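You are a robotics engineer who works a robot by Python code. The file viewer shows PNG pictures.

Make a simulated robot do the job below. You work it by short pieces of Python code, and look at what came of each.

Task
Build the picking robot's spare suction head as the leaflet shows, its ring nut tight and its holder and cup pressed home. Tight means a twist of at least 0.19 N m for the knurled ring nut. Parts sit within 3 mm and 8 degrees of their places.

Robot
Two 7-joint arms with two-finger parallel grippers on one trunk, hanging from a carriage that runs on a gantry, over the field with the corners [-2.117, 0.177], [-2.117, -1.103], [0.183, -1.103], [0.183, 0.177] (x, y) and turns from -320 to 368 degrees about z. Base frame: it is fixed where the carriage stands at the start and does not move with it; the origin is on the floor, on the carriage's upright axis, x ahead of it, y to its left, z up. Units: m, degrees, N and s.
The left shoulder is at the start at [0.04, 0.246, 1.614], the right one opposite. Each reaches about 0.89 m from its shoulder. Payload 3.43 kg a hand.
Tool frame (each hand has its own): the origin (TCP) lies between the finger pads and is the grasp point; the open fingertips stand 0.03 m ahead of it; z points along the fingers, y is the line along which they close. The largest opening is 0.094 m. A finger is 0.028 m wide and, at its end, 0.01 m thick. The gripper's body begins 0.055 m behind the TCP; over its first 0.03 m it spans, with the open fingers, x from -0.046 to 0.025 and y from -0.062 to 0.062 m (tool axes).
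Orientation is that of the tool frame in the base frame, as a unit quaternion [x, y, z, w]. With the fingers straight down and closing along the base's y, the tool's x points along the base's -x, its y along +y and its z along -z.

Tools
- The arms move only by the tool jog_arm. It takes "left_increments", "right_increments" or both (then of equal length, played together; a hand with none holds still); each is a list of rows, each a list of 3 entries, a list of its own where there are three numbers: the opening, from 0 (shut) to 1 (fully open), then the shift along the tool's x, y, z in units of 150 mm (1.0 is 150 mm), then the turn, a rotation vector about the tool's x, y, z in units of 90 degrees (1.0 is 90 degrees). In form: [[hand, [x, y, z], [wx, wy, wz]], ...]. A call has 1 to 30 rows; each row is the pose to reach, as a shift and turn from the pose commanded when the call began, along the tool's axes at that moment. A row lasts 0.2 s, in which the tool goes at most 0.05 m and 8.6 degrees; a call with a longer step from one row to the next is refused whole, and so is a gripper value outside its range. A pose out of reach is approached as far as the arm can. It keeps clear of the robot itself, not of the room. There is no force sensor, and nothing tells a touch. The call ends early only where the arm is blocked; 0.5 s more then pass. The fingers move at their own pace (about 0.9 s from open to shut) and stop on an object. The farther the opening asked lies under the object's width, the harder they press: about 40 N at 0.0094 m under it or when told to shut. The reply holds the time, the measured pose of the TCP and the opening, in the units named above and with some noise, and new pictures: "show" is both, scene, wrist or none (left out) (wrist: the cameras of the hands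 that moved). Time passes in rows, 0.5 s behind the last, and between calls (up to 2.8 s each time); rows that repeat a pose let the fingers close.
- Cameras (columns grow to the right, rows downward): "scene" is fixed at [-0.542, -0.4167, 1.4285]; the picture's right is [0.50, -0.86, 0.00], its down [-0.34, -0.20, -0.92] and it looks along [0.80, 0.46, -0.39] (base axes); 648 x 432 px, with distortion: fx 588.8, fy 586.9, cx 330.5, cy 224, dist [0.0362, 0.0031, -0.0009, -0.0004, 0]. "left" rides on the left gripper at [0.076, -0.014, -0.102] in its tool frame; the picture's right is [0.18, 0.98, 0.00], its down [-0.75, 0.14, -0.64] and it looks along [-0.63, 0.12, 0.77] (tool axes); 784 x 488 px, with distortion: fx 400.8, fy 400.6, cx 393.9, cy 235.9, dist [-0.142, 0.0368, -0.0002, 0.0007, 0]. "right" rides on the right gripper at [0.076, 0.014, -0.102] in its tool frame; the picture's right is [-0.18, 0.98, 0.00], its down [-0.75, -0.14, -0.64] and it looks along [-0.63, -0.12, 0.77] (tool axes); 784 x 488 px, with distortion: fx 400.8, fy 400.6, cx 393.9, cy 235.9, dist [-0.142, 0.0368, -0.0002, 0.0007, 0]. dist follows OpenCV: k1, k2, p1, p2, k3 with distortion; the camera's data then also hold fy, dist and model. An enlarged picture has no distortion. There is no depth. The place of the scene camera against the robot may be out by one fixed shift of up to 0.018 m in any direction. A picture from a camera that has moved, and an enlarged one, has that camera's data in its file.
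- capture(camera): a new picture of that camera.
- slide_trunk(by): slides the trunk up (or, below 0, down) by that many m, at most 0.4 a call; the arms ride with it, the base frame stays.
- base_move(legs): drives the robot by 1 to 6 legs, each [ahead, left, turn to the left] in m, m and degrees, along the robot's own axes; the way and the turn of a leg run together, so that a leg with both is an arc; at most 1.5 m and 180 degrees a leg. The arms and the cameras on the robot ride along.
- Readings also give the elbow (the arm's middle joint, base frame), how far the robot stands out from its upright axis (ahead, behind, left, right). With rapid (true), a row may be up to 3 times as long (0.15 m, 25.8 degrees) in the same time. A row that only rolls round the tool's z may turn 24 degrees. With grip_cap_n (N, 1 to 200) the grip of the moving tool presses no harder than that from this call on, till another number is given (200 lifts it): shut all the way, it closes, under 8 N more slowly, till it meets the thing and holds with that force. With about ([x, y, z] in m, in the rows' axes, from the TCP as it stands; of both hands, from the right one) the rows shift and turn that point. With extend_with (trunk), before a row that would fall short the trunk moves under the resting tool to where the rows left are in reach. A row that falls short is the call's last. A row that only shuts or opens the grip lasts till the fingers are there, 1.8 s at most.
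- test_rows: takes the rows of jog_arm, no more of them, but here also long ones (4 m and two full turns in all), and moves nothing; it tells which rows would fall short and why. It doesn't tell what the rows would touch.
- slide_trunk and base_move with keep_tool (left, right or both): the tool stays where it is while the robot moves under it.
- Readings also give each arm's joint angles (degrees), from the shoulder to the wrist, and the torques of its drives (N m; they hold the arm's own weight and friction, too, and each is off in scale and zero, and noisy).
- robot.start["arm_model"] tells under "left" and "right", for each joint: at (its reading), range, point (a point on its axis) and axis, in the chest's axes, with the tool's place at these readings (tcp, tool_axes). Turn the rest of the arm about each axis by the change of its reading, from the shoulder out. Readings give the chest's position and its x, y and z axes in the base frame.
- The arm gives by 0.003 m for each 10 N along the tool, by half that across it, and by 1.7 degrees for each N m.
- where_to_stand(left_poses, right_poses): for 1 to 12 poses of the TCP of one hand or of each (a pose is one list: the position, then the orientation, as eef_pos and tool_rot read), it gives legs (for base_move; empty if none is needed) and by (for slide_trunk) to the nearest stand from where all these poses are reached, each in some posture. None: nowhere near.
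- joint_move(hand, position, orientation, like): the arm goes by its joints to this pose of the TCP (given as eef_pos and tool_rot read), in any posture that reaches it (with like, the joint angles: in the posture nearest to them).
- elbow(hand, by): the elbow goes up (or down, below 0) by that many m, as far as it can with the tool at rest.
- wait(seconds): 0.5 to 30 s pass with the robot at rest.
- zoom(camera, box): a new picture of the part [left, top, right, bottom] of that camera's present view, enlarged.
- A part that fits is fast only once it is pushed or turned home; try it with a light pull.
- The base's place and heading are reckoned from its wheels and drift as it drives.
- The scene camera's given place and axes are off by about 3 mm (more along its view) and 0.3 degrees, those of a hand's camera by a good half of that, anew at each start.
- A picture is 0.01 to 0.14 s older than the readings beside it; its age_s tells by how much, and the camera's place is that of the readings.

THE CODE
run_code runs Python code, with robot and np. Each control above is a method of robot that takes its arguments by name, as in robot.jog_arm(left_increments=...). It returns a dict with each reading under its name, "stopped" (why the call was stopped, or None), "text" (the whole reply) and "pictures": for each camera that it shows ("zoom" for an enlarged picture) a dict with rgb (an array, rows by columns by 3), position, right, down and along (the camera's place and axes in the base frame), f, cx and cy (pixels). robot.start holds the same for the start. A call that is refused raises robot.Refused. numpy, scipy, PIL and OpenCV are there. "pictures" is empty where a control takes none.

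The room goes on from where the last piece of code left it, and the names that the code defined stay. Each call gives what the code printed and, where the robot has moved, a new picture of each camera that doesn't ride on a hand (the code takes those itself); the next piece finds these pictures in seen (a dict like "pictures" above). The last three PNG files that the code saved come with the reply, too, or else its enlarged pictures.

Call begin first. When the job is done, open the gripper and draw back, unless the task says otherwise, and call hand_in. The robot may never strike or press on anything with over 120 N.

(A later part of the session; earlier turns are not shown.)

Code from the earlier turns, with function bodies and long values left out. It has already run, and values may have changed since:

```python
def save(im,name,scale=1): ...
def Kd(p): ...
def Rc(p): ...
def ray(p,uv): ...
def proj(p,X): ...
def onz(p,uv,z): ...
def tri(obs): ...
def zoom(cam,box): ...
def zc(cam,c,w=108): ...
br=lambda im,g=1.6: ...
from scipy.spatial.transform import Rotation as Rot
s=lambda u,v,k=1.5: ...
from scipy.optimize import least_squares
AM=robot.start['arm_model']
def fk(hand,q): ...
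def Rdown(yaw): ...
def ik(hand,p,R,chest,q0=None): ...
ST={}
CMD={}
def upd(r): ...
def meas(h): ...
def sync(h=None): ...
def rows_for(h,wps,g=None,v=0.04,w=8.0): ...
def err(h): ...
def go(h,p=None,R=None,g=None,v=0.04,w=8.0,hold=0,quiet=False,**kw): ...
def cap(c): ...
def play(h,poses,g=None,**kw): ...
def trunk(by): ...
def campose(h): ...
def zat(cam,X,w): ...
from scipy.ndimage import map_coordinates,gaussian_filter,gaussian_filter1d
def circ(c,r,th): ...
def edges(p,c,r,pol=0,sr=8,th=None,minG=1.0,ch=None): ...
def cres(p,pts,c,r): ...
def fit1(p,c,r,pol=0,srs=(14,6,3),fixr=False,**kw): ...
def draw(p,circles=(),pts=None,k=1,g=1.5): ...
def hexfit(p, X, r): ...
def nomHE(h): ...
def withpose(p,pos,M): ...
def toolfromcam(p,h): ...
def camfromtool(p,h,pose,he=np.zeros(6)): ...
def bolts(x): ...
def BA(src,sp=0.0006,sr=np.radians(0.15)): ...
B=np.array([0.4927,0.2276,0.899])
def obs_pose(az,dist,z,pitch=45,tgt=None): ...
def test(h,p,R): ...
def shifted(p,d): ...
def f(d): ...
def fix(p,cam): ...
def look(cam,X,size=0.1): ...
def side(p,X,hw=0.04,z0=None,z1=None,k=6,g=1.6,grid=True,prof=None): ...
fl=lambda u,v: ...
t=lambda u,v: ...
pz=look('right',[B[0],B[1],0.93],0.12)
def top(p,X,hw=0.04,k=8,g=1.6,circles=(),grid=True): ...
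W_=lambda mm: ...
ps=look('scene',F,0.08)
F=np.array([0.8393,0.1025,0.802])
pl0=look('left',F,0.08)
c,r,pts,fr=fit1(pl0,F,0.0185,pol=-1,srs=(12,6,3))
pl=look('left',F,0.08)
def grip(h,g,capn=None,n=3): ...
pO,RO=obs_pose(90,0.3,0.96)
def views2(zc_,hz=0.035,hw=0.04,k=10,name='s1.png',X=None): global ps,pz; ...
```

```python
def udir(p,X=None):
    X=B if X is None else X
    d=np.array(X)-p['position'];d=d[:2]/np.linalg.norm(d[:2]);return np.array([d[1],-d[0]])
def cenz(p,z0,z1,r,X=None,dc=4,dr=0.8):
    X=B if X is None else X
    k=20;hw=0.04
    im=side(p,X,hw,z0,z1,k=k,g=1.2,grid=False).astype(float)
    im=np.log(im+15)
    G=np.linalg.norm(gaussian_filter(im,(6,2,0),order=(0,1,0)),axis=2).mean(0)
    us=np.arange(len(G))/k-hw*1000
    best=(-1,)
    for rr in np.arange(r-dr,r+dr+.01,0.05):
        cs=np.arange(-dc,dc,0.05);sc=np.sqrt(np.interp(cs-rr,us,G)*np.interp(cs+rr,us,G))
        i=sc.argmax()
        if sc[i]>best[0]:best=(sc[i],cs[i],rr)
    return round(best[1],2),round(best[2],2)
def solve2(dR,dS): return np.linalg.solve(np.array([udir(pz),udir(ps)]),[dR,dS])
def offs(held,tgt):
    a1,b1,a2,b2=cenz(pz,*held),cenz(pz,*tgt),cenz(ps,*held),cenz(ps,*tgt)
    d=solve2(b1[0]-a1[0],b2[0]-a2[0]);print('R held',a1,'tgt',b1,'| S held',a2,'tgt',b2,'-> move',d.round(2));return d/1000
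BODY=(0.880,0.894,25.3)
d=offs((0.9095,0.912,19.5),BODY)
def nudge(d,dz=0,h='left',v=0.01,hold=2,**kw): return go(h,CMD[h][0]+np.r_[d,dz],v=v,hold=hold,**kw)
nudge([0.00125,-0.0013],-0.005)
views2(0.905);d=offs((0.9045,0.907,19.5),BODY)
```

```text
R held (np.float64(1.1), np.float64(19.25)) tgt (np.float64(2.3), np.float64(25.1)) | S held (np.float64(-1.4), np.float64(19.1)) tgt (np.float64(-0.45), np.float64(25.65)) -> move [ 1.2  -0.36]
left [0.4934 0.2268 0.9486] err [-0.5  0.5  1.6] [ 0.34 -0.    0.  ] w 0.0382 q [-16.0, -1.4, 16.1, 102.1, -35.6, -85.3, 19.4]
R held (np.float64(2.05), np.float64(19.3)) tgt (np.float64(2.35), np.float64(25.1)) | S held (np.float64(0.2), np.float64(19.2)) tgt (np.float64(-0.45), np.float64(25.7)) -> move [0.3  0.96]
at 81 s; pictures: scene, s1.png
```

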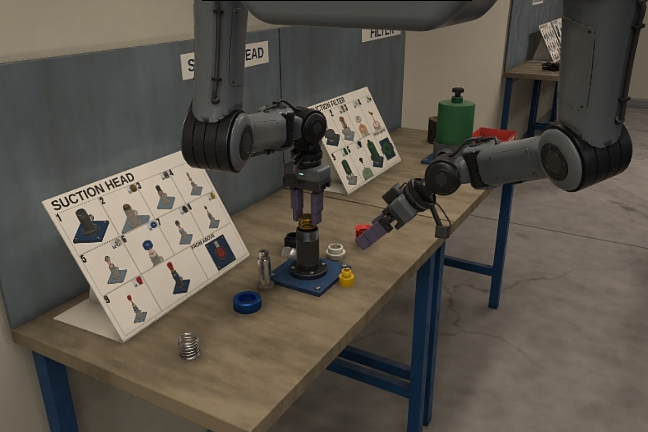

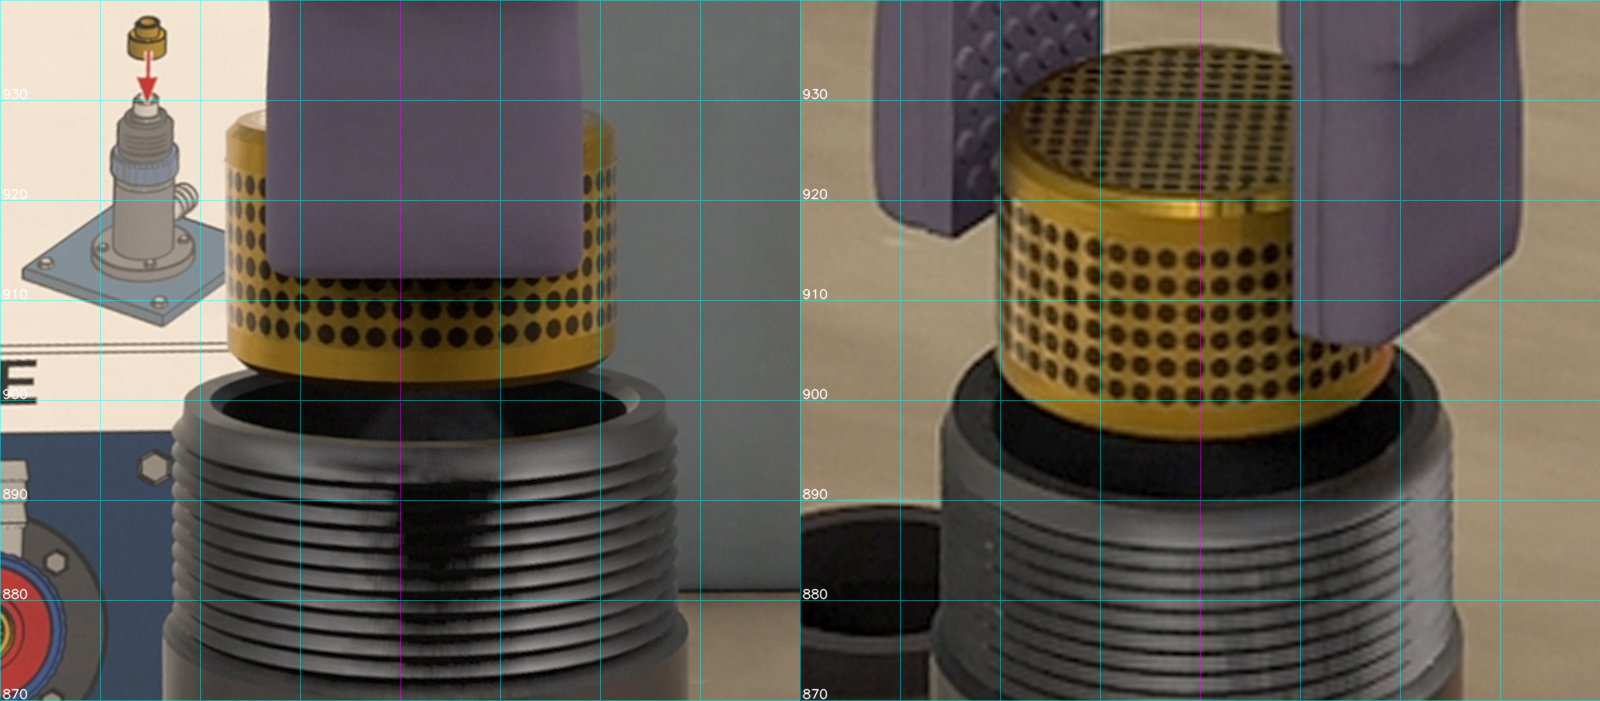

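```python
nudge([0.0003,0.0002],-0.007,v=0.003)
nudge([0,0],-0.008,v=0.003)
views2(0.905);
```

```text
left [0.4932 0.2265 0.9417] err [-1.   0.   1.7] [ 0.34  0.23 -0.11] w 0.0382 q [-15.9, -0.5, 15.3, 100.8, -34.9, -84.2, 19.9]
left [0.4937 0.2269 0.9324] err [-0.5  0.4  0.4] [ 0.34  0.23 -0.  ] w 0.0382 q [-15.9, 0.7, 14.0, 99.2, -34.0, -82.8, 20.4]
at 84 s; pictures: scene, s1.png
```

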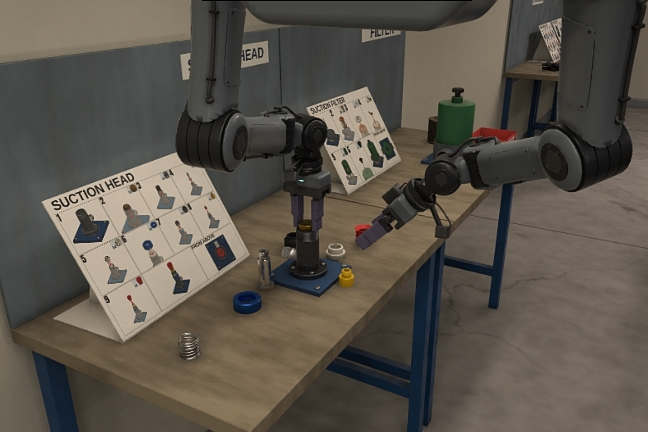

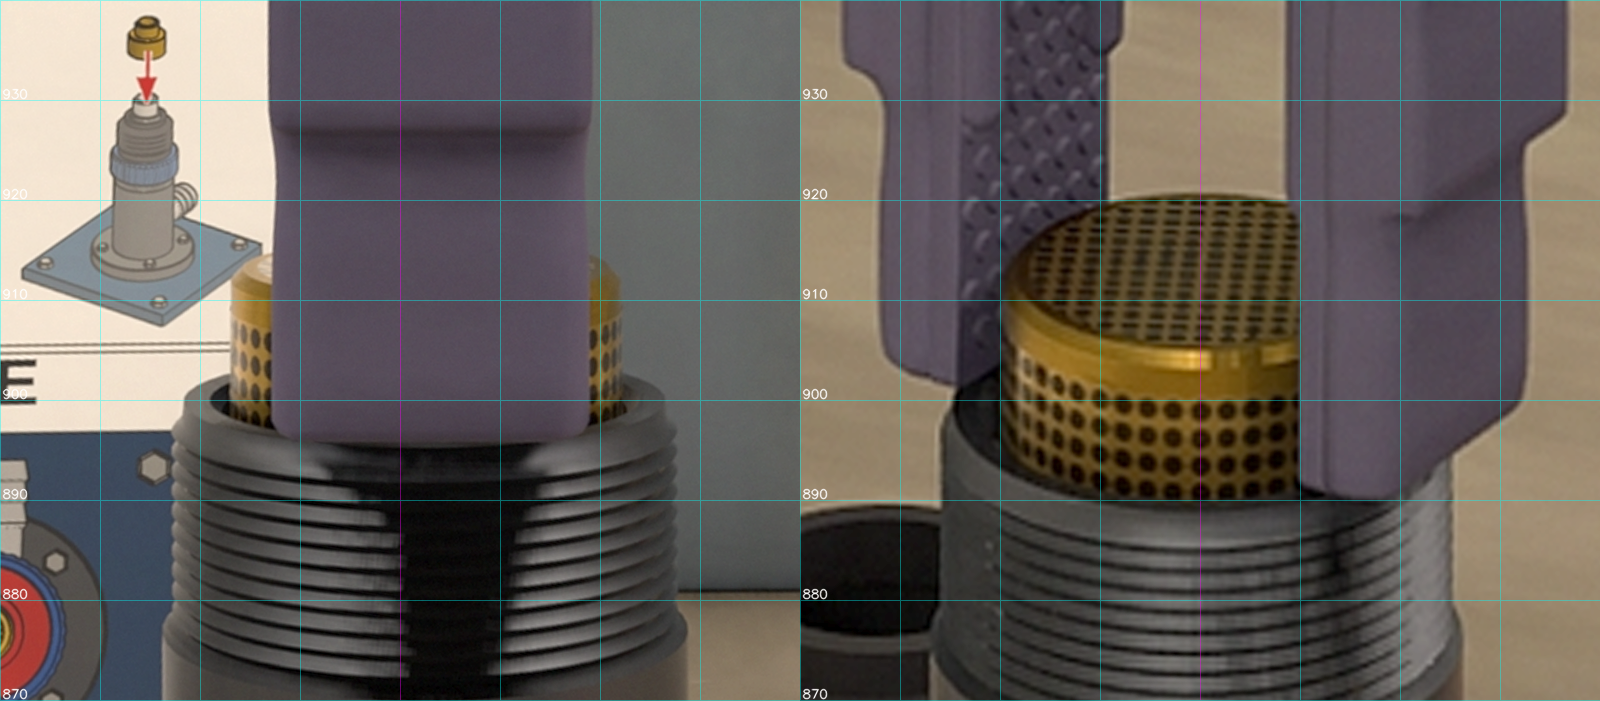

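```python
INS=CMD['left'][0].copy()
grip('left',W_(55),n=4)
go('left',[B[0],B[1],0.99],g=W_(70))
def borelook(zc_=1.09,zt=0.85,size=0.07):
    R=Rot.from_euler('y',16,degrees=True).as_matrix()@Rdown(0)
    p=np.array([B[0],B[1],zc_])-R@np.array([0.076,-0.014,-0.102])
    go('left',p,R,hold=2)
    return look('left',[B[0],B[1],zt],size)
print(test('left',np.array([0.59,0.24,1.0]),Rot.from_euler('y',16,degrees=True).as_matrix()@Rdown(0)))
pb=borelook(1.08)
save(np.clip(255*(pb['rgb']/255.)**0.5,0,255),'s1.png',1.5)
```

```text
width 0.0553 err [-0.5  0.4  0.4] [ 0.34  0.23 -0.  ]
left [0.4907 0.2285 0.9915] err [-2.   0.9  1.5] [0.34 0.23 0.11] w 0.0702 q [-15.3, -8.1, 21.7, 109.8, -37.9, -93.4, 14.8]
left hand would fall short: row 1 (row 1: the arm would meet the robot's body; short by 0.057 m and 9.0 degrees; another posture of the arm reaches the last pose; with extend_with the robot looks for a place from which the rows are in reach)
  >> ["left hand out of reach, approached as far as the arm can: row 2 (row 2: the arm would meet the robot's body; short by 0.015 m and 4.0 degrees)"]
Traceback (most recent call last):
  File "code30", line 11, in <module>
    pb=borelook(1.08)
  File "code30", line 8, in borelook
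    go('left',p,R,hold=2)
    ~~^^^^^^^^^^^^^^^^^^^
  File "code9", line 36, in go
    r=play(h,ps,g,**kw)
  File "code11", line 13, in play
    sync(h); raise RuntimeError('stopped: %s %s'%(r['stopped'],extra))
             ^^^^^^^^^^^^^^^^^^^^^^^^^^^^^^^^^^^^^^^^^^^^^^^^^^^^^^^^^
RuntimeError: stopped: None ["left hand out of reach, approached as far as the arm can: row 2 (row 2: the arm would meet the robot's body; short by 0.015 m and 4.0 degrees)"]
at 87 s; pictures: scene
```

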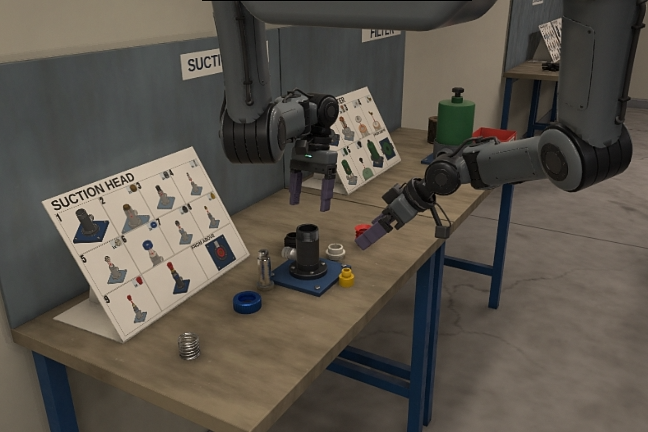

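```python
print(ST['left_joint angles'],meas('left')[0])
pb=look('left',[B[0],B[1],0.87],0.08);print(pb['position'])
save(np.clip(255*(pb['rgb']/255.)**0.5,0,255),'s1.png',1.5)
```

```text
[-3.7, -4.4, 20.3, 94.4, -34.8, -102.7, 14.5] [0.524  0.2375 0.9695]
[0.47171658 0.22168782 1.08484238]
at 87 s; pictures: s1.png
```

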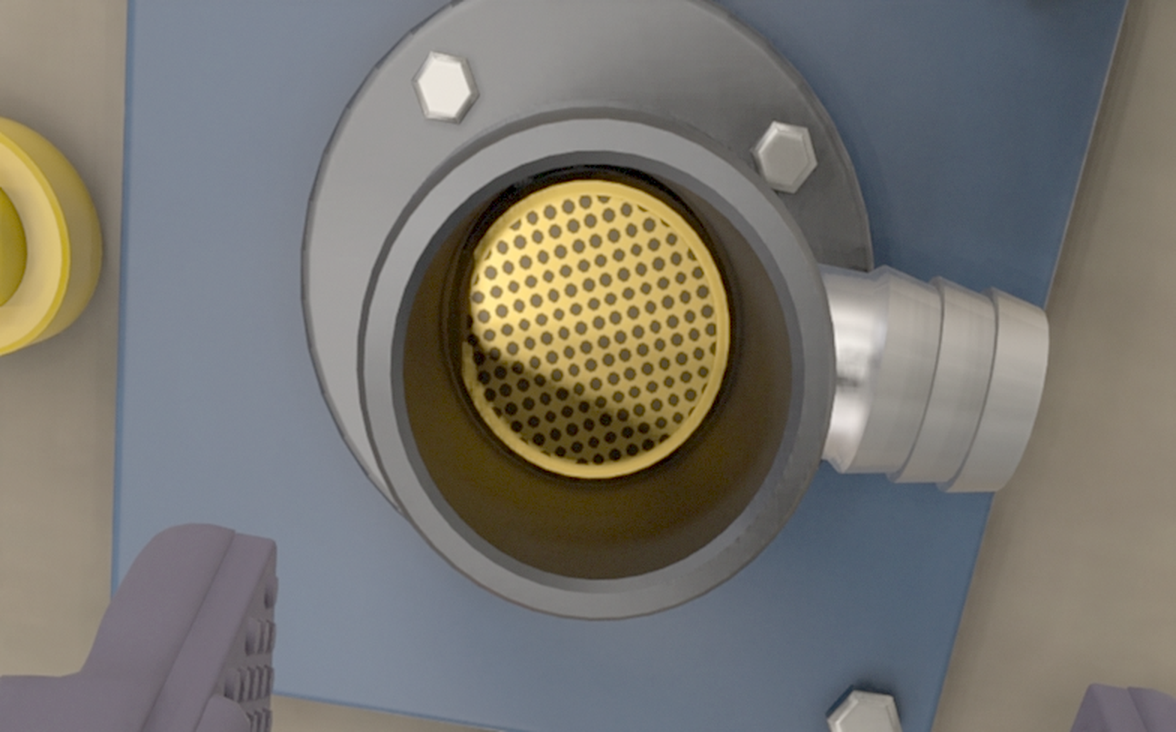

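```python
c,r,pts,fr=fit1(pb,B,0.0216,pol=1,srs=(10,5,3));print(c,r,fr)
for z_ in (0.835,0.84,0.845):
    print(z_,fit1(pb,onz(pb,s(595,329),z_),0.0183,pol=-1,srs=(10,5,3))[::3],fit1(pb,onz(pb,s(595,329),z_),0.0183,pol=-1,srs=(10,5,3))[1])
go('left',[0.48,0.235,1.0],0)
SP=np.array([0.124,0.259,0.809])
ch=np.array(ST['chest position'])
for z_ in (0.83,0.88,0.95): print(ik('left',np.array([0.115,0.259,z_]),Rdown(0),ch,ST['left_joint angles']))
print(test('left',[0.3,0.25,0.98],0))
go('left',[0.3,0.25,0.98],0)
print(test('left',[0.11,0.259,0.885],0))
```

```text
[0.49268445 0.2276868  0.899     ] 0.02171258834229378 0.88
0.835 (array([0.49362048, 0.22787009, 0.835     ]), np.float64(0.92)) 0.01904294566296641
0.84 (array([0.49318363, 0.22774845, 0.84      ]), np.float64(0.92)) 0.018662300772337385
0.845 (array([0.49274489, 0.22762154, 0.845     ]), np.float64(0.92)) 0.018281763282946038
left [0.4814 0.2363 1.0021] err [1.4 1.3 2.1] [ 0.   -0.23 -0.11] w 0.0702 q [-15.5, -11.2, 26.2, 112.4, -41.4, -94.4, 13.0]
(array([-54., -14.,  31.,  93., -22., -38., -15.]), 0.0, array([-0.04,  0.11,  1.31]))
(array([-58., -19.,  35., 104., -28., -43., -14.]), 0.0, array([-0.05,  0.08,  1.33]))
(array([-64., -23.,  39., 118., -40., -47.,  -6.]), 0.0, array([-0.06,  0.06,  1.36]))
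left hand would fall short: row 1 (row 1: the arm would meet the robot's body; short by 0.068 m and 0.0 degrees; another posture of the arm reaches the last pose; with extend_with the robot looks for a place from which the rows are in reach)
  >> ["left hand out of reach, approached as far as the arm can: row 4 (row 4: the arm would meet the robot's body; short by 0.024 m and 0.0 degrees)"]
Traceback (most recent call last):
  File "code32", line 10, in <module>
    go('left',[0.3,0.25,0.98],0)
    ~~^^^^^^^^^^^^^^^^^^^^^^^^^^
  File "code9", line 36, in go
    r=play(h,ps,g,**kw)
  File "code11", line 13, in play
    sync(h); raise RuntimeError('stopped: %s %s'%(r['stopped'],extra))
             ^^^^^^^^^^^^^^^^^^^^^^^^^^^^^^^^^^^^^^^^^^^^^^^^^^^^^^^^^
RuntimeError: stopped: None ["left hand out of reach, approached as far as the arm can: row 4 (row 4: the arm would meet the robot's body; short by 0.024 m and 0.0 degrees)"]
at 91 s; pictures: scene
```

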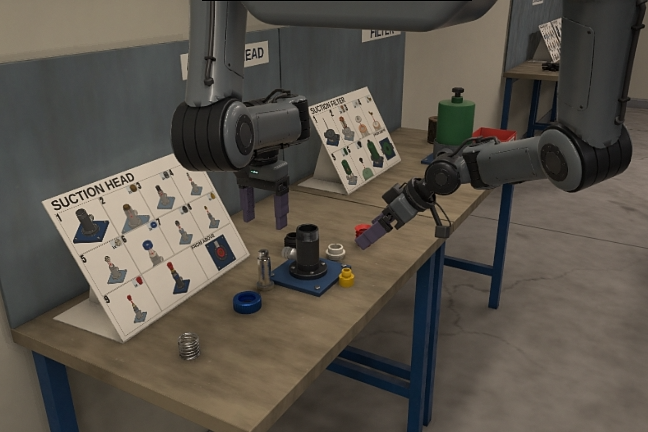

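```python
print(ST['left_joint angles'],meas('left')[0],ST['left_elbow'])
ch=np.array(ST['chest position'])
def jmove(h,p,R,like,check=True):
    R=Rdown(R) if np.isscalar(R) else R;p=np.array(p,float)
    r=upd(robot.joint_move(hand=h,position=p.tolist(),orientation=Rot.from_matrix(R).as_quat().tolist(),like=[float(x) for x in like]))
    if r['stopped']: print(r['text']);sync(h)
    else: CMD[h]=(p,R)
    print(h,meas(h)[0],err(h),ST[h+'_joint angles'],ST[h+'_elbow'],ST['chest position'])
def jpath(h,q1):
    q0=np.array(ST[h+'_joint angles']);ch=np.array(ST['chest position'])
    print(np.array([fk(h,q0+(q1-q0)*a)[0]+ch for a in np.linspace(0,1,6)]).round(3))
q1,e,el=ik('left',np.array([0.3,0.25,1.0]),Rdown(0),ch,[-45,20,-10,125,0,-80,10]);print(q1,e,el);jpath('left',q1)
jmove('left',[0.3,0.25,1.0],0,q1)
print(test('left',[0.11,0.259,0.885],0))
```

```text
[-31.0, -11.2, 8.0, 120.4, 68.1, -84.3, -80.3] [0.3593 0.2445 0.9888] [0.0707, 0.1117, 1.2276]
[-33. -23.  47. 126. -76. -79.  25.] 0.0 [0.06 0.06 1.25]
[[0.359 0.245 0.988]
 [0.379 0.272 0.992]
 [0.388 0.285 0.997]
 [0.38  0.282 0.999]
 [0.352 0.269 1.   ]
 [0.304 0.249 1.001]]
Traceback (most recent call last):
  File "code33", line 14, in <module>
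    jmove('left',[0.3,0.25,1.0],0,q1)
    ~~~~~^^^^^^^^^^^^^^^^^^^^^^^^^^^^
  File "code33", line 6, in jmove
    r=upd(robot.joint_move(hand=h,position=p.tolist(),orientation=Rot.from_matrix(R).as_quat().tolist(),like=[float(x) for x in like]))
          ~~~~~~~~~~~~~~~~^^^^^^^^^^^^^^^^^^^^^^^^^^^^^^^^^^^^^^^^^^^^^^^^^^^^^^^^^^^^^^^^^^^^^^^^^^^^^^^^^^^^^^^^^^^^^^^^^^^^^^^^^^^^
Refused: it found no way there; nothing moved
at 91 s; pictures: scene
```

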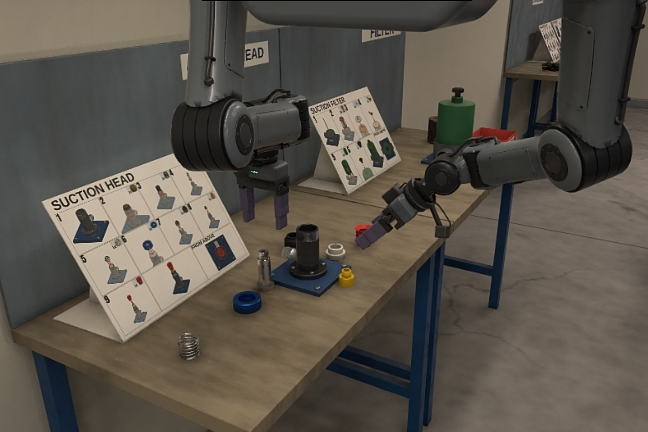

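```python
def ik2(hand,p,R,like,chest=None):
    chest=np.array(ST['chest position']) if chest is None else chest
    m=AM[hand];rg=np.array(m['range']);q0=np.array(like,float);q_=np.clip(q0,rg[:,0]+2,rg[:,1]-2)
    R=Rdown(R) if np.isscalar(R) else R
    for wgt in (1,0.1):
        def f(q):
            pp,RR,_=fk(hand,q)
            return np.r_[(pp+chest-p)*1000,Rot.from_matrix(RR@R.T).as_rotvec()*300,(q-q0)*wgt]
        r=least_squares(f,q_,bounds=(rg[:,0]+1,rg[:,1]-1));q_=r.x
    return np.round(r.x,1),round(float(np.linalg.norm(r.fun[:6])),1),np.round(fk(hand,r.x)[2][3]+chest,2)
q1,e,el=ik2('left',np.array([0.3,0.25,1.0]),0,[-48,10,0,128,-10,-80,10]);print(q1,e,el);jpath('left',q1)
print(ik2('left',np.array([0.11,0.259,0.885]),0,q1))
jmove('left',[0.3,0.25,1.0],0,q1)
print(test('left',[0.11,0.259,0.885],0))
```

```text
[-37.7 -22.   41.6 126.8 -62.6 -78.3  17.1] 3.4 [0.04 0.06 1.26]
[[0.359 0.245 0.988]
 [0.371 0.269 0.991]
 [0.375 0.28  0.994]
 [0.367 0.279 0.996]
 [0.342 0.267 0.997]
 [0.3   0.249 0.999]]
(array([-56.4, -22. ,  39. , 104.6, -30.3, -43.9, -17.4]), 0.3, array([-0.04,  0.06,  1.33]))
Traceback (most recent call last):
  File "code34", line 14, in <module>
    jmove('left',[0.3,0.25,1.0],0,q1)
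    ~~~~~^^^^^^^^^^^^^^^^^^^^^^^^^^^^
  File "code33", line 6, in jmove
    r=upd(robot.joint_move(hand=h,position=p.tolist(),orientation=Rot.from_matrix(R).as_quat().tolist(),like=[float(x) for x in like]))
          ~~~~~~~~~~~~~~~~^^^^^^^^^^^^^^^^^^^^^^^^^^^^^^^^^^^^^^^^^^^^^^^^^^^^^^^^^^^^^^^^^^^^^^^^^^^^^^^^^^^^^^^^^^^^^^^^^^^^^^^^^^^^
Refused: it found no way there; nothing moved
at 91 s; pictures: scene
```

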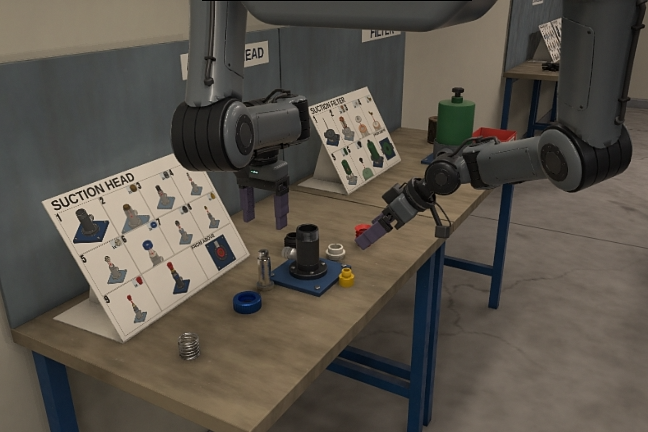

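```python
c2=ch+[0,0,0.09]
for p in ([0.36,0.245,0.98],[0.3,0.25,0.96],[0.2,0.25,0.93],[0.11,0.259,0.885],[0.124,0.259,0.826],[0.312,0.268,0.81],[0.4,0.285,0.86],[0.493,0.228,0.923],[0.493,0.228,1.03]):
    print(p,ik2('left',np.array(p),0,[-40,15,0,100,-10,-60,10],c2))
print(ik2('right',pO,RO,ST['right_joint angles'],c2))
```

```text
[0.36, 0.245, 0.98] (array([-35.3,   1. ,  15.4, 104.1, -26.1, -67.9,  12.3]), 0.2, array([0.04, 0.19, 1.32]))
[0.3, 0.25, 0.96] (array([-43.1,   6.3,  11.8, 102.9, -24.6, -58.5,  16.9]), 0.2, array([0.01, 0.22, 1.35]))
[0.2, 0.25, 0.93] (array([-53.3,  10.5,   6. ,  98.2, -15.5, -43.9,  15.7]), 0.1, array([-0.03,  0.24,  1.39]))
[0.11, 0.259, 0.885] (array([-55.3,  11.1,   3.5,  84.5, -10.4, -28.5,  12.2]), 0.1, array([-0.04,  0.24,  1.4 ]))
[0.124, 0.259, 0.826] (array([-44.1,  10.4,   1.4,  68. ,  -9.2, -23.3,   9.9]), 0.2, array([0.01, 0.23, 1.36]))
[0.312, 0.268, 0.81] (array([-23.1,  10.3,   3.1,  61.3, -13.5, -37.6,   9.6]), 0.2, array([0.11, 0.23, 1.3 ]))
[0.4, 0.285, 0.86] (array([-18.4,  10.3,   8.4,  69.5, -19.6, -50.7,  10.6]), 0.2, array([0.14, 0.24, 1.29]))
[0.493, 0.228, 0.923] (array([-12. ,   5.2,   5.7,  78.7, -15.8, -66.4,  10.1]), 0.1, array([0.18, 0.21, 1.28]))
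[0.493, 0.228, 1.03] (array([-17.1,  -2.5,  13.3, 101.9, -15.5, -84.4,   2. ]), 0.2, array([0.14, 0.16, 1.29]))
(array([ 19.7,  -2.1, -54.6,  41.1, -41.4,  -9.1, -14.8]), 0.3, array([ 0.35, -0.28,  1.31]))
at 91 s; pictures: none, as the robot has not moved
```

```python
go('left',[0.4,0.235,0.985],0)
trunk(0.085)
q1,e,el=ik2('left',np.array([0.33,0.24,0.98]),0,[-40,15,0,100,-10,-60,10]);print(q1,e,el);jpath('left',q1)
jmove('left',[0.33,0.24,0.98],0,q1)
print(test('left',[0.11,0.259,0.885],0))
```

```text
left [0.4004 0.2356 0.9816] err [ 0.4  0.6 -3.4] [-0.11 -0.23 -0.11] w 0.0702 q [-26.9, -3.0, 0.5, 116.1, 67.5, -87.4, -69.5]
chest [0.1743, -0.0737, 1.6131] (array([ 0.2,  0.7, -1.4]), array([-0.11, -0.11, -0.23])) (array([-0.3, -1.6, -1.1]), array([-0.12,  0.08, -0.21]))
[-40.4   2.   14.  107.1 -26.1 -65.6  14.5] 0.2 [0.02 0.19 1.34]
[[0.4   0.235 1.068]
 [0.396 0.259 1.051]
 [0.392 0.271 1.033]
 [0.382 0.271 1.014]
 [0.363 0.259 0.995]
 [0.33  0.24  0.98 ]]
left [0.3304 0.2401 0.9805] (array([0.4, 0.1, 0.5]), array([ 0.23,  0.11, -0.11])) [-40.4, 1.7, 13.9, 107.1, -25.1, -65.7, 13.4] [0.0206, 0.1905, 1.3371] [0.1743, -0.0738, 1.6136]
every row is in reach
at 96 s; pictures: scene
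```

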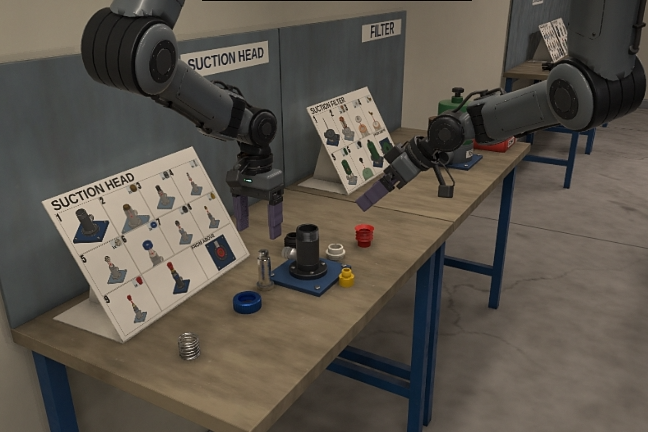

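```python
go('left',[0.2,0.255,0.94],0,g=W_(60))
go('left',[0.118,0.259,0.875],0,hold=2)
pl=look('left',SP,0.09);ps=look('scene',SP-[0,0,0.012],0.09)
save(np.hstack([top(pl,SP,circles=[(SP,0.0175)]),side(ps,SP,0.04,0.75,0.83,k=8)]),'s1.png')
```

```text
left [0.1994 0.2547 0.9415] err [-0.6 -0.3  1.5] [ 0.23  0.11 -0.11] w 0.0602 q [-54.4, 3.9, 12.6, 101.5, -18.1, -46.6, 9.0]
left [0.119  0.2592 0.8743] err [ 1.   0.2 -0.7] [ 0.23  0.11 -0.11] w 0.0602 q [-53.1, 4.7, 10.4, 83.3, -12.7, -30.3, 3.8]
at 98 s; pictures: scene, s1.png
```

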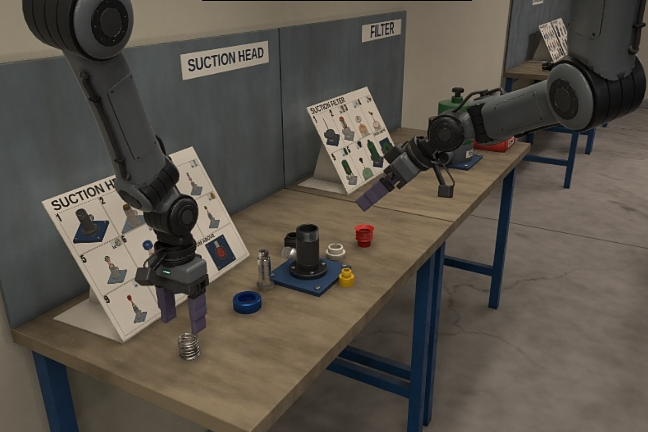

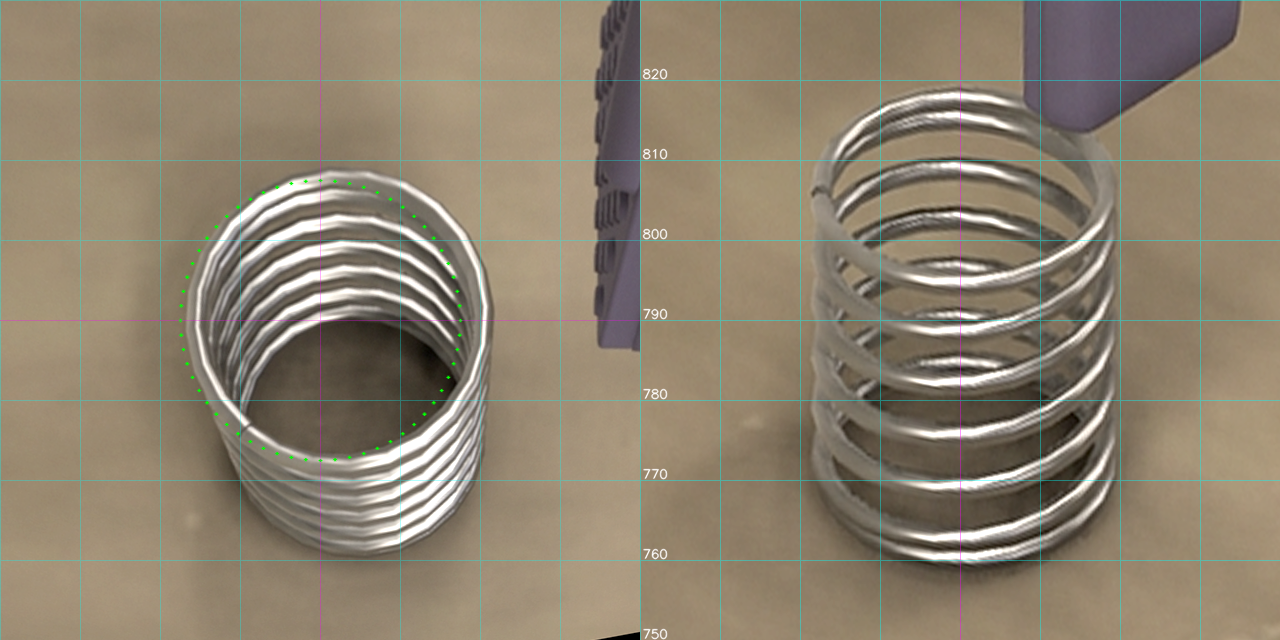

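```python
SP=np.array([0.1227,0.2565,0.811])
go('left',[SP[0],SP[1],0.855],0,hold=1)
go('left',[SP[0],SP[1],0.826],0,v=0.012,hold=2)
pl=look('left',SP,0.08);ps=look('scene',SP-[0,0,0.012],0.09)
save(np.hstack([top(pl,SP,circles=[(SP,0.0175)]),side(ps,SP,0.04,0.75,0.83,k=8)]),'s1.png')
```

```text
left [0.125  0.2574 0.8554] err [2.3 0.9 0.4] [ 0.23  0.11 -0.11] w 0.0602 q [-49.6, 4.8, 9.5, 78.2, -11.6, -28.8, 3.0]
left [0.1232 0.2555 0.8258] err [ 0.5 -1.  -0.2] [ 0.23  0.11 -0.11] w 0.0602 q [-44.7, 5.2, 8.6, 69.4, -10.5, -25.1, 1.8]
at 101 s; pictures: scene, s1.png
```

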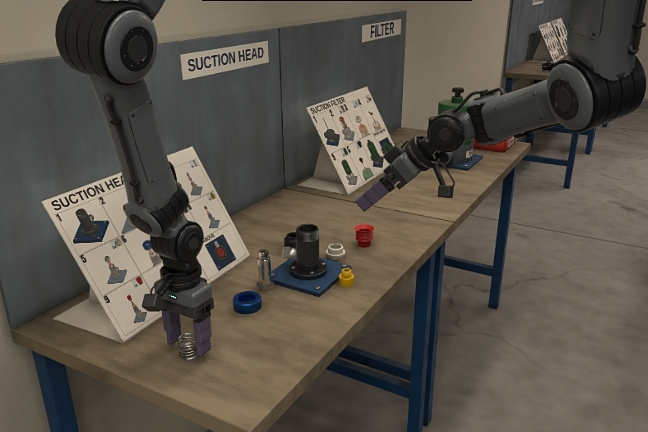

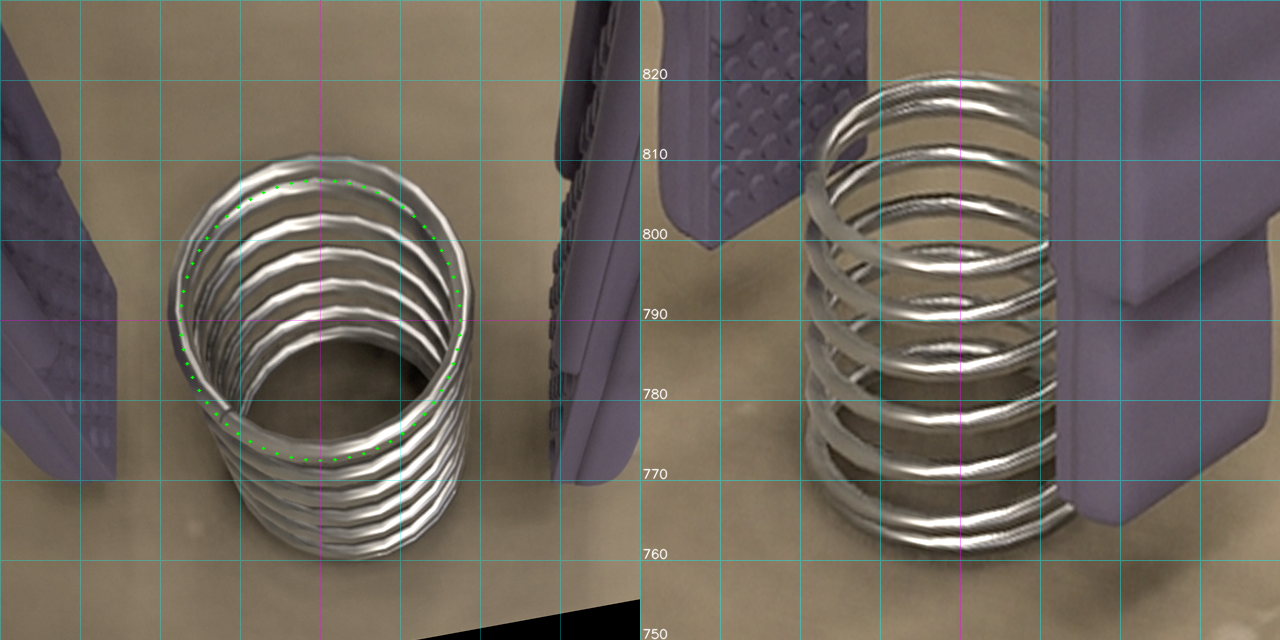

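```python
nudge([0.001,0],0,quiet=True)
grip('left',0,10,n=6)
go('left',[SP[0],SP[1],0.90],v=0.02)
go('left',[0.25,0.245,0.985],v=0.03)
go('left',[INS[0],INS[1],0.985],v=0.03)
go('right',pO,RO)
go('left',[INS[0],INS[1],0.958],v=0.015,hold=2)
views2(0.91);
```

```text
width 0.0367 err [-0.6 -1.1 -0.2] [ 0.23  0.11 -0.11]
left [0.122  0.2563 0.9   ] err [-0.7 -0.2  0. ] [ 0.23  0.11 -0.11] w 0.0367 q [-56.7, 4.5, 10.7, 90.0, -13.4, -33.3, 5.1]
left [0.2499 0.2455 0.9858] err [-0.1  0.5  0.8] [ 0.23  0.11 -0.11] w 0.0367 q [-52.6, 3.2, 14.0, 110.9, -24.1, -57.2, 14.4]
left [0.4934 0.2268 0.9845] err [-0.9  0.3 -0.5] [0.23 0.34 0.  ] w 0.0367 q [-15.3, 3.3, 9.8, 92.8, -25.8, -77.3, 16.5]
right [0.4911 0.0521 0.9421] err [-0.2 -2.1  0.5] [0.06 0.14 0.08] w 0.094 q [18.8, -1.1, -53.3, 43.6, -42.2, -10.7, -14.7]
left [0.4945 0.2259 0.9577] err [ 0.2 -0.6 -0.3] [ 0.23  0.23 -0.11] w 0.0367 q [-14.2, 5.5, 7.2, 87.4, -23.4, -72.6, 16.7]
at 112 s; pictures: scene, s1.png
```

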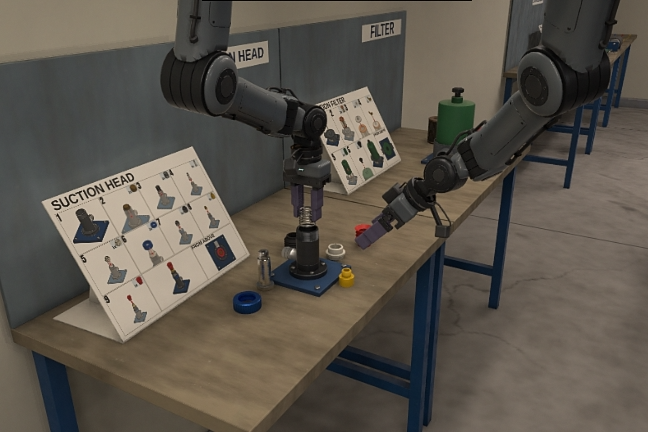

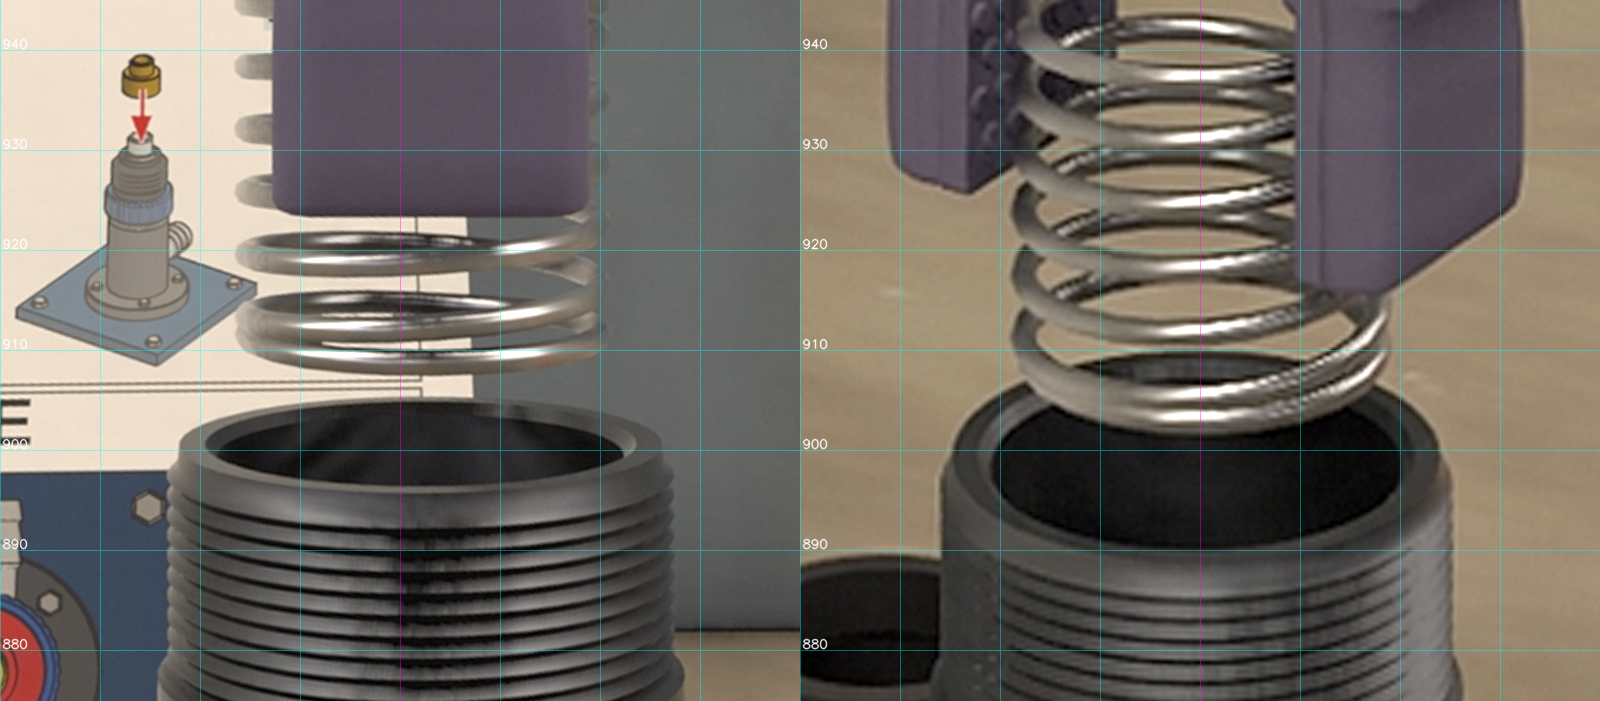

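```python
nudge([-0.00015,0.00037],-0.006,v=0.004,hold=0)
nudge([0,0],-0.0195,v=0.004)
INS=CMD['left'][0].copy()
im1=views2(0.91,name=None,k=7)
if abs(err('left')[0][2])<2.2:
    grip('left',W_(55),n=4)
    go('left',[B[0],B[1],0.975],g=W_(60))
    R=Rot.from_euler('y',14,degrees=True).as_matrix()@Rdown(0)
    go('left',[0.525,0.238,0.965],R,hold=2)
    pb=look('left',[B[0],B[1],0.87],0.08)
    save(np.clip(255*(pb['rgb']/255.)**0.5,0,255),'s2.png',1.5)
save(im1,'s1.png')
```

```text
left [0.4948 0.2265 0.952 ] err [ 0.7 -0.4  0. ] [ 0.23  0.23 -0.11] w 0.0367 q [-13.8, 5.9, 6.6, 85.9, -22.9, -71.5, 16.6]
left [0.4926 0.2278 0.9323] err [-1.5  0.9 -0.2] [ 0.23  0.34 -0.11] w 0.0367 q [-12.6, 7.0, 4.7, 81.6, -21.0, -68.3, 16.4]
width 0.0547 err [-1.4  0.9 -0.2] [ 0.23  0.34 -0.11]
left [0.4928 0.2284 0.9738] err [ 0.1  0.8 -1.2] [ 0.23  0.34 -0.11] w 0.0595 q [-15.1, 4.2, 9.2, 90.9, -25.1, -75.4, 16.4]
left [0.5247 0.2376 0.9638] err [-0.3 -0.4 -1.2] [-0.03 -0.22 -0.23] w 0.0595 q [-1.0, 3.6, 11.1, 74.8, -26.0, -87.8, 14.3]
at 118 s; pictures: scene, s2.png, s1.png
```

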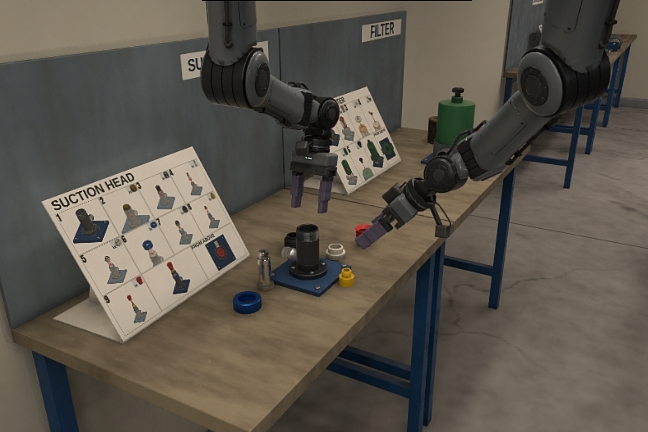

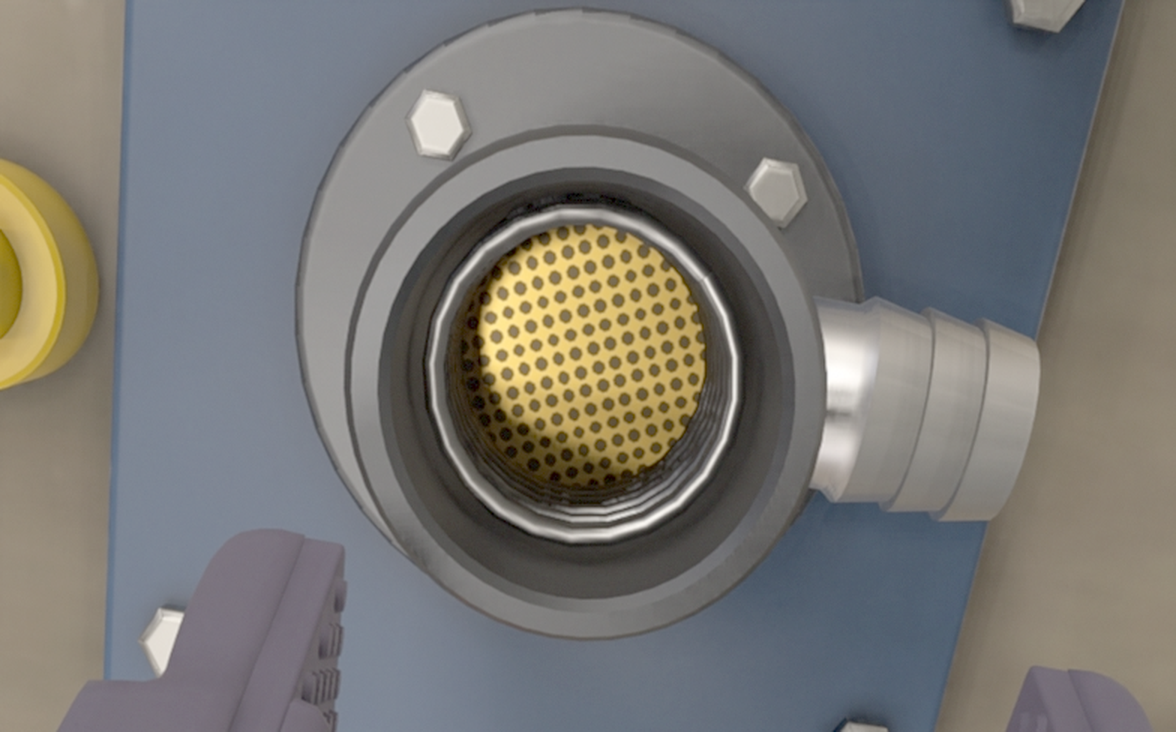

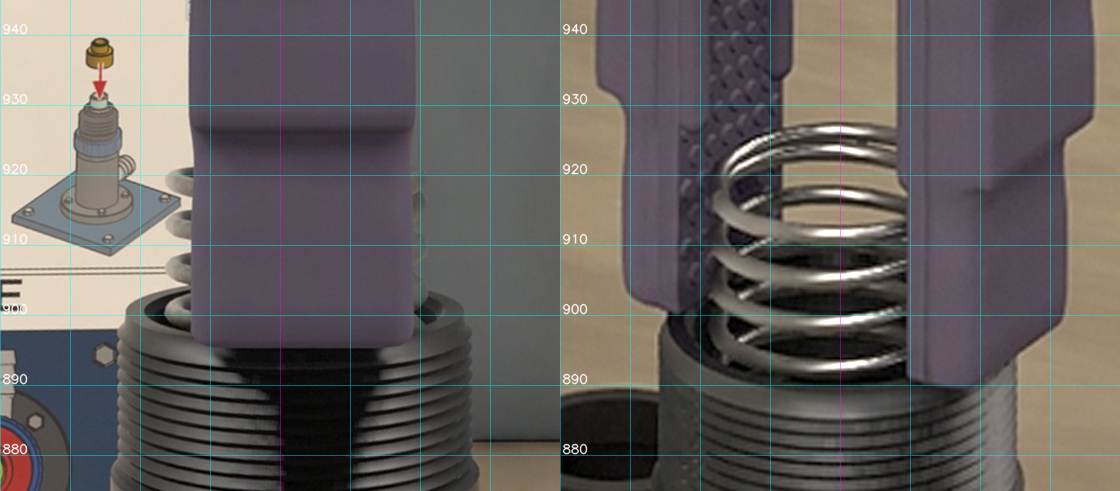

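```python
for z_ in (0.87,0.875,0.88):
    print(z_,fit1(pb,onz(pb,s(584,373),z_),0.0188,pol=-1,srs=(6,4,3))[:2])
RD=np.array([0.399,0.285,0.866])
go('left',[0.49,0.235,0.975],0,g=W_(55))
go('left',[RD[0]-0.005,RD[1],0.96],0)
go('left',[RD[0]-0.005,RD[1],0.92],0,hold=2)
pl=look('left',RD,0.07);ps=look('scene',RD-[0,0,0.04],0.11);pz=look('right',RD-[0,0,0.04],0.12)
save(np.hstack([top(pl,RD,circles=[(RD,0.0105)]),side(ps,RD,0.04,0.77,0.85+0.03,k=640/110)[:640],side(pz,RD,0.04,0.77,0.88,k=640/110)[:640]]),'s1.png')
```

```text
0.87 (array([0.49289096, 0.22642513, 0.87      ]), np.float64(0.018471807969045437))
0.875 (array([0.49249475, 0.22634126, 0.875     ]), np.float64(0.018036193317954134))
0.88 (array([0.49208174, 0.22624725, 0.88      ]), np.float64(0.017600925263271193))
left [0.4916 0.2344 0.9764] err [ 1.6 -0.6  1.4] [-0.    0.11 -0.23] w 0.0567 q [-15.4, 3.8, 10.9, 91.2, -26.2, -75.3, 15.8]
left [0.3922 0.2864 0.9603] err [-1.8  1.4  0.3] [-0.    0.   -0.34] w 0.0595 q [-27.5, 2.7, 21.1, 95.9, -32.4, -67.4, 12.4]
left [0.3929 0.2857 0.9201] err [-1.1  0.7  0.1] [-0.    0.   -0.23] w 0.0595 q [-25.6, 6.2, 15.9, 87.1, -26.0, -61.1, 11.0]
at 122 s; pictures: scene, s1.png
```

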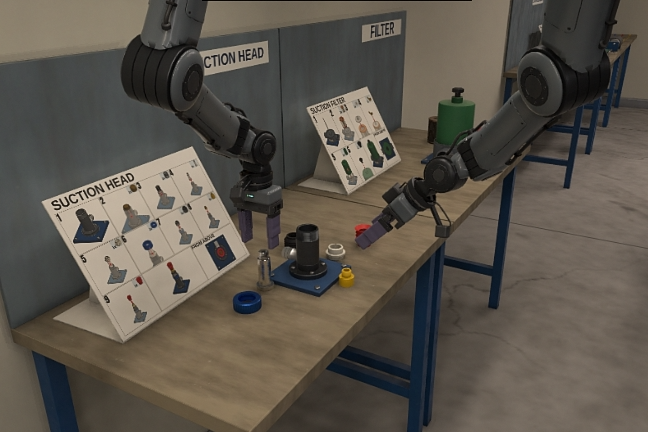

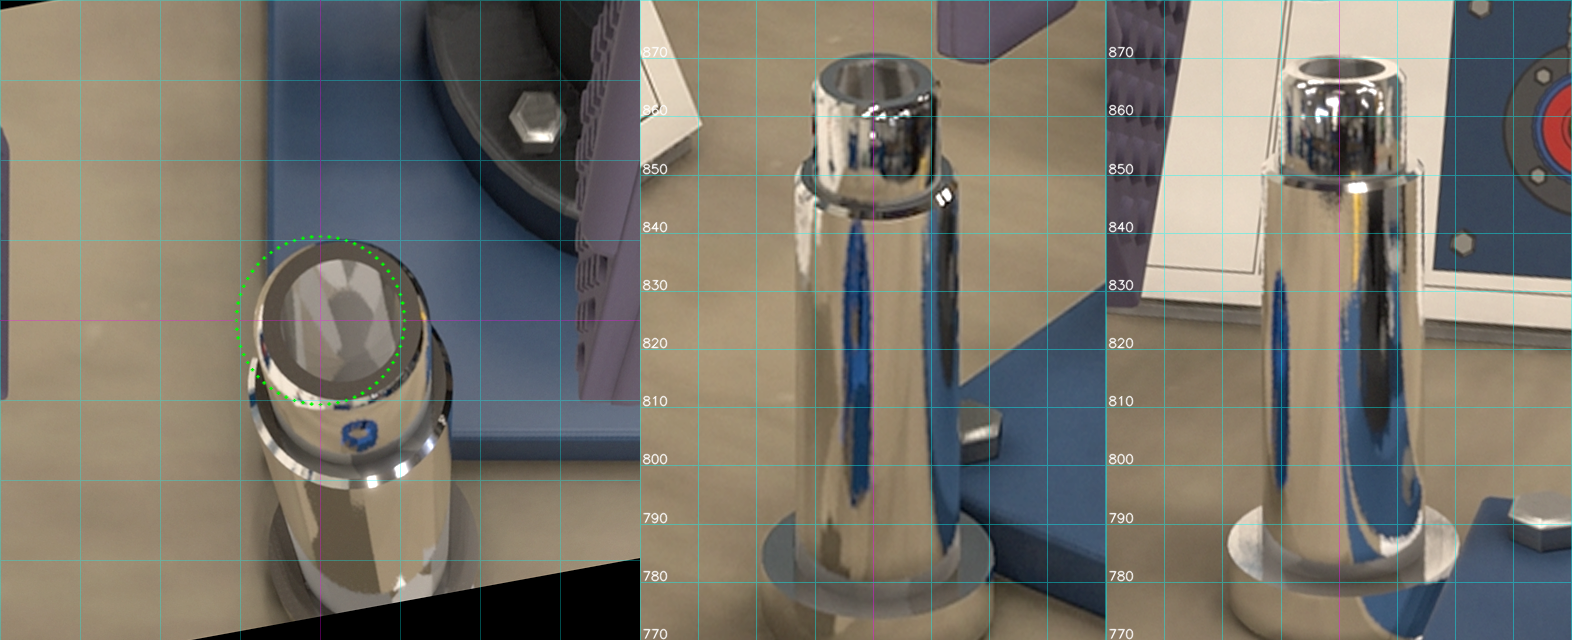

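```python
RD=np.array([0.399,0.2825,0.866])
go('left',[RD[0]+0.0005,RD[1],0.905],0,hold=1)
go('left',[RD[0]+0.0005,RD[1],0.858],0,v=0.012,hold=2)
pl=look('left',RD,0.07)
im=top(pl,RD,circles=[(RD,0.0105)]);save(im,'s2.png')
c,r,pts,fr=fit1(pl,RD,0.0078,pol=0,srs=(14,6,3));print(c,r,fr)
```

```text
left [0.3995 0.2825 0.9048] err [ 0.   0.  -0.2] [-0.    0.11 -0.34] w 0.0595 q [-23.6, 7.1, 13.7, 83.1, -23.6, -59.2, 10.4]
left [0.4004 0.2828 0.8579] err [ 0.9  0.3 -0.1] [-0.    0.11 -0.34] w 0.0566 q [-18.7, 8.8, 9.8, 70.3, -18.6, -51.6, 8.1]
[0.4000687  0.28245261 0.866     ] 0.00888166462760395 0.64
at 125 s; pictures: scene, s2.png
```

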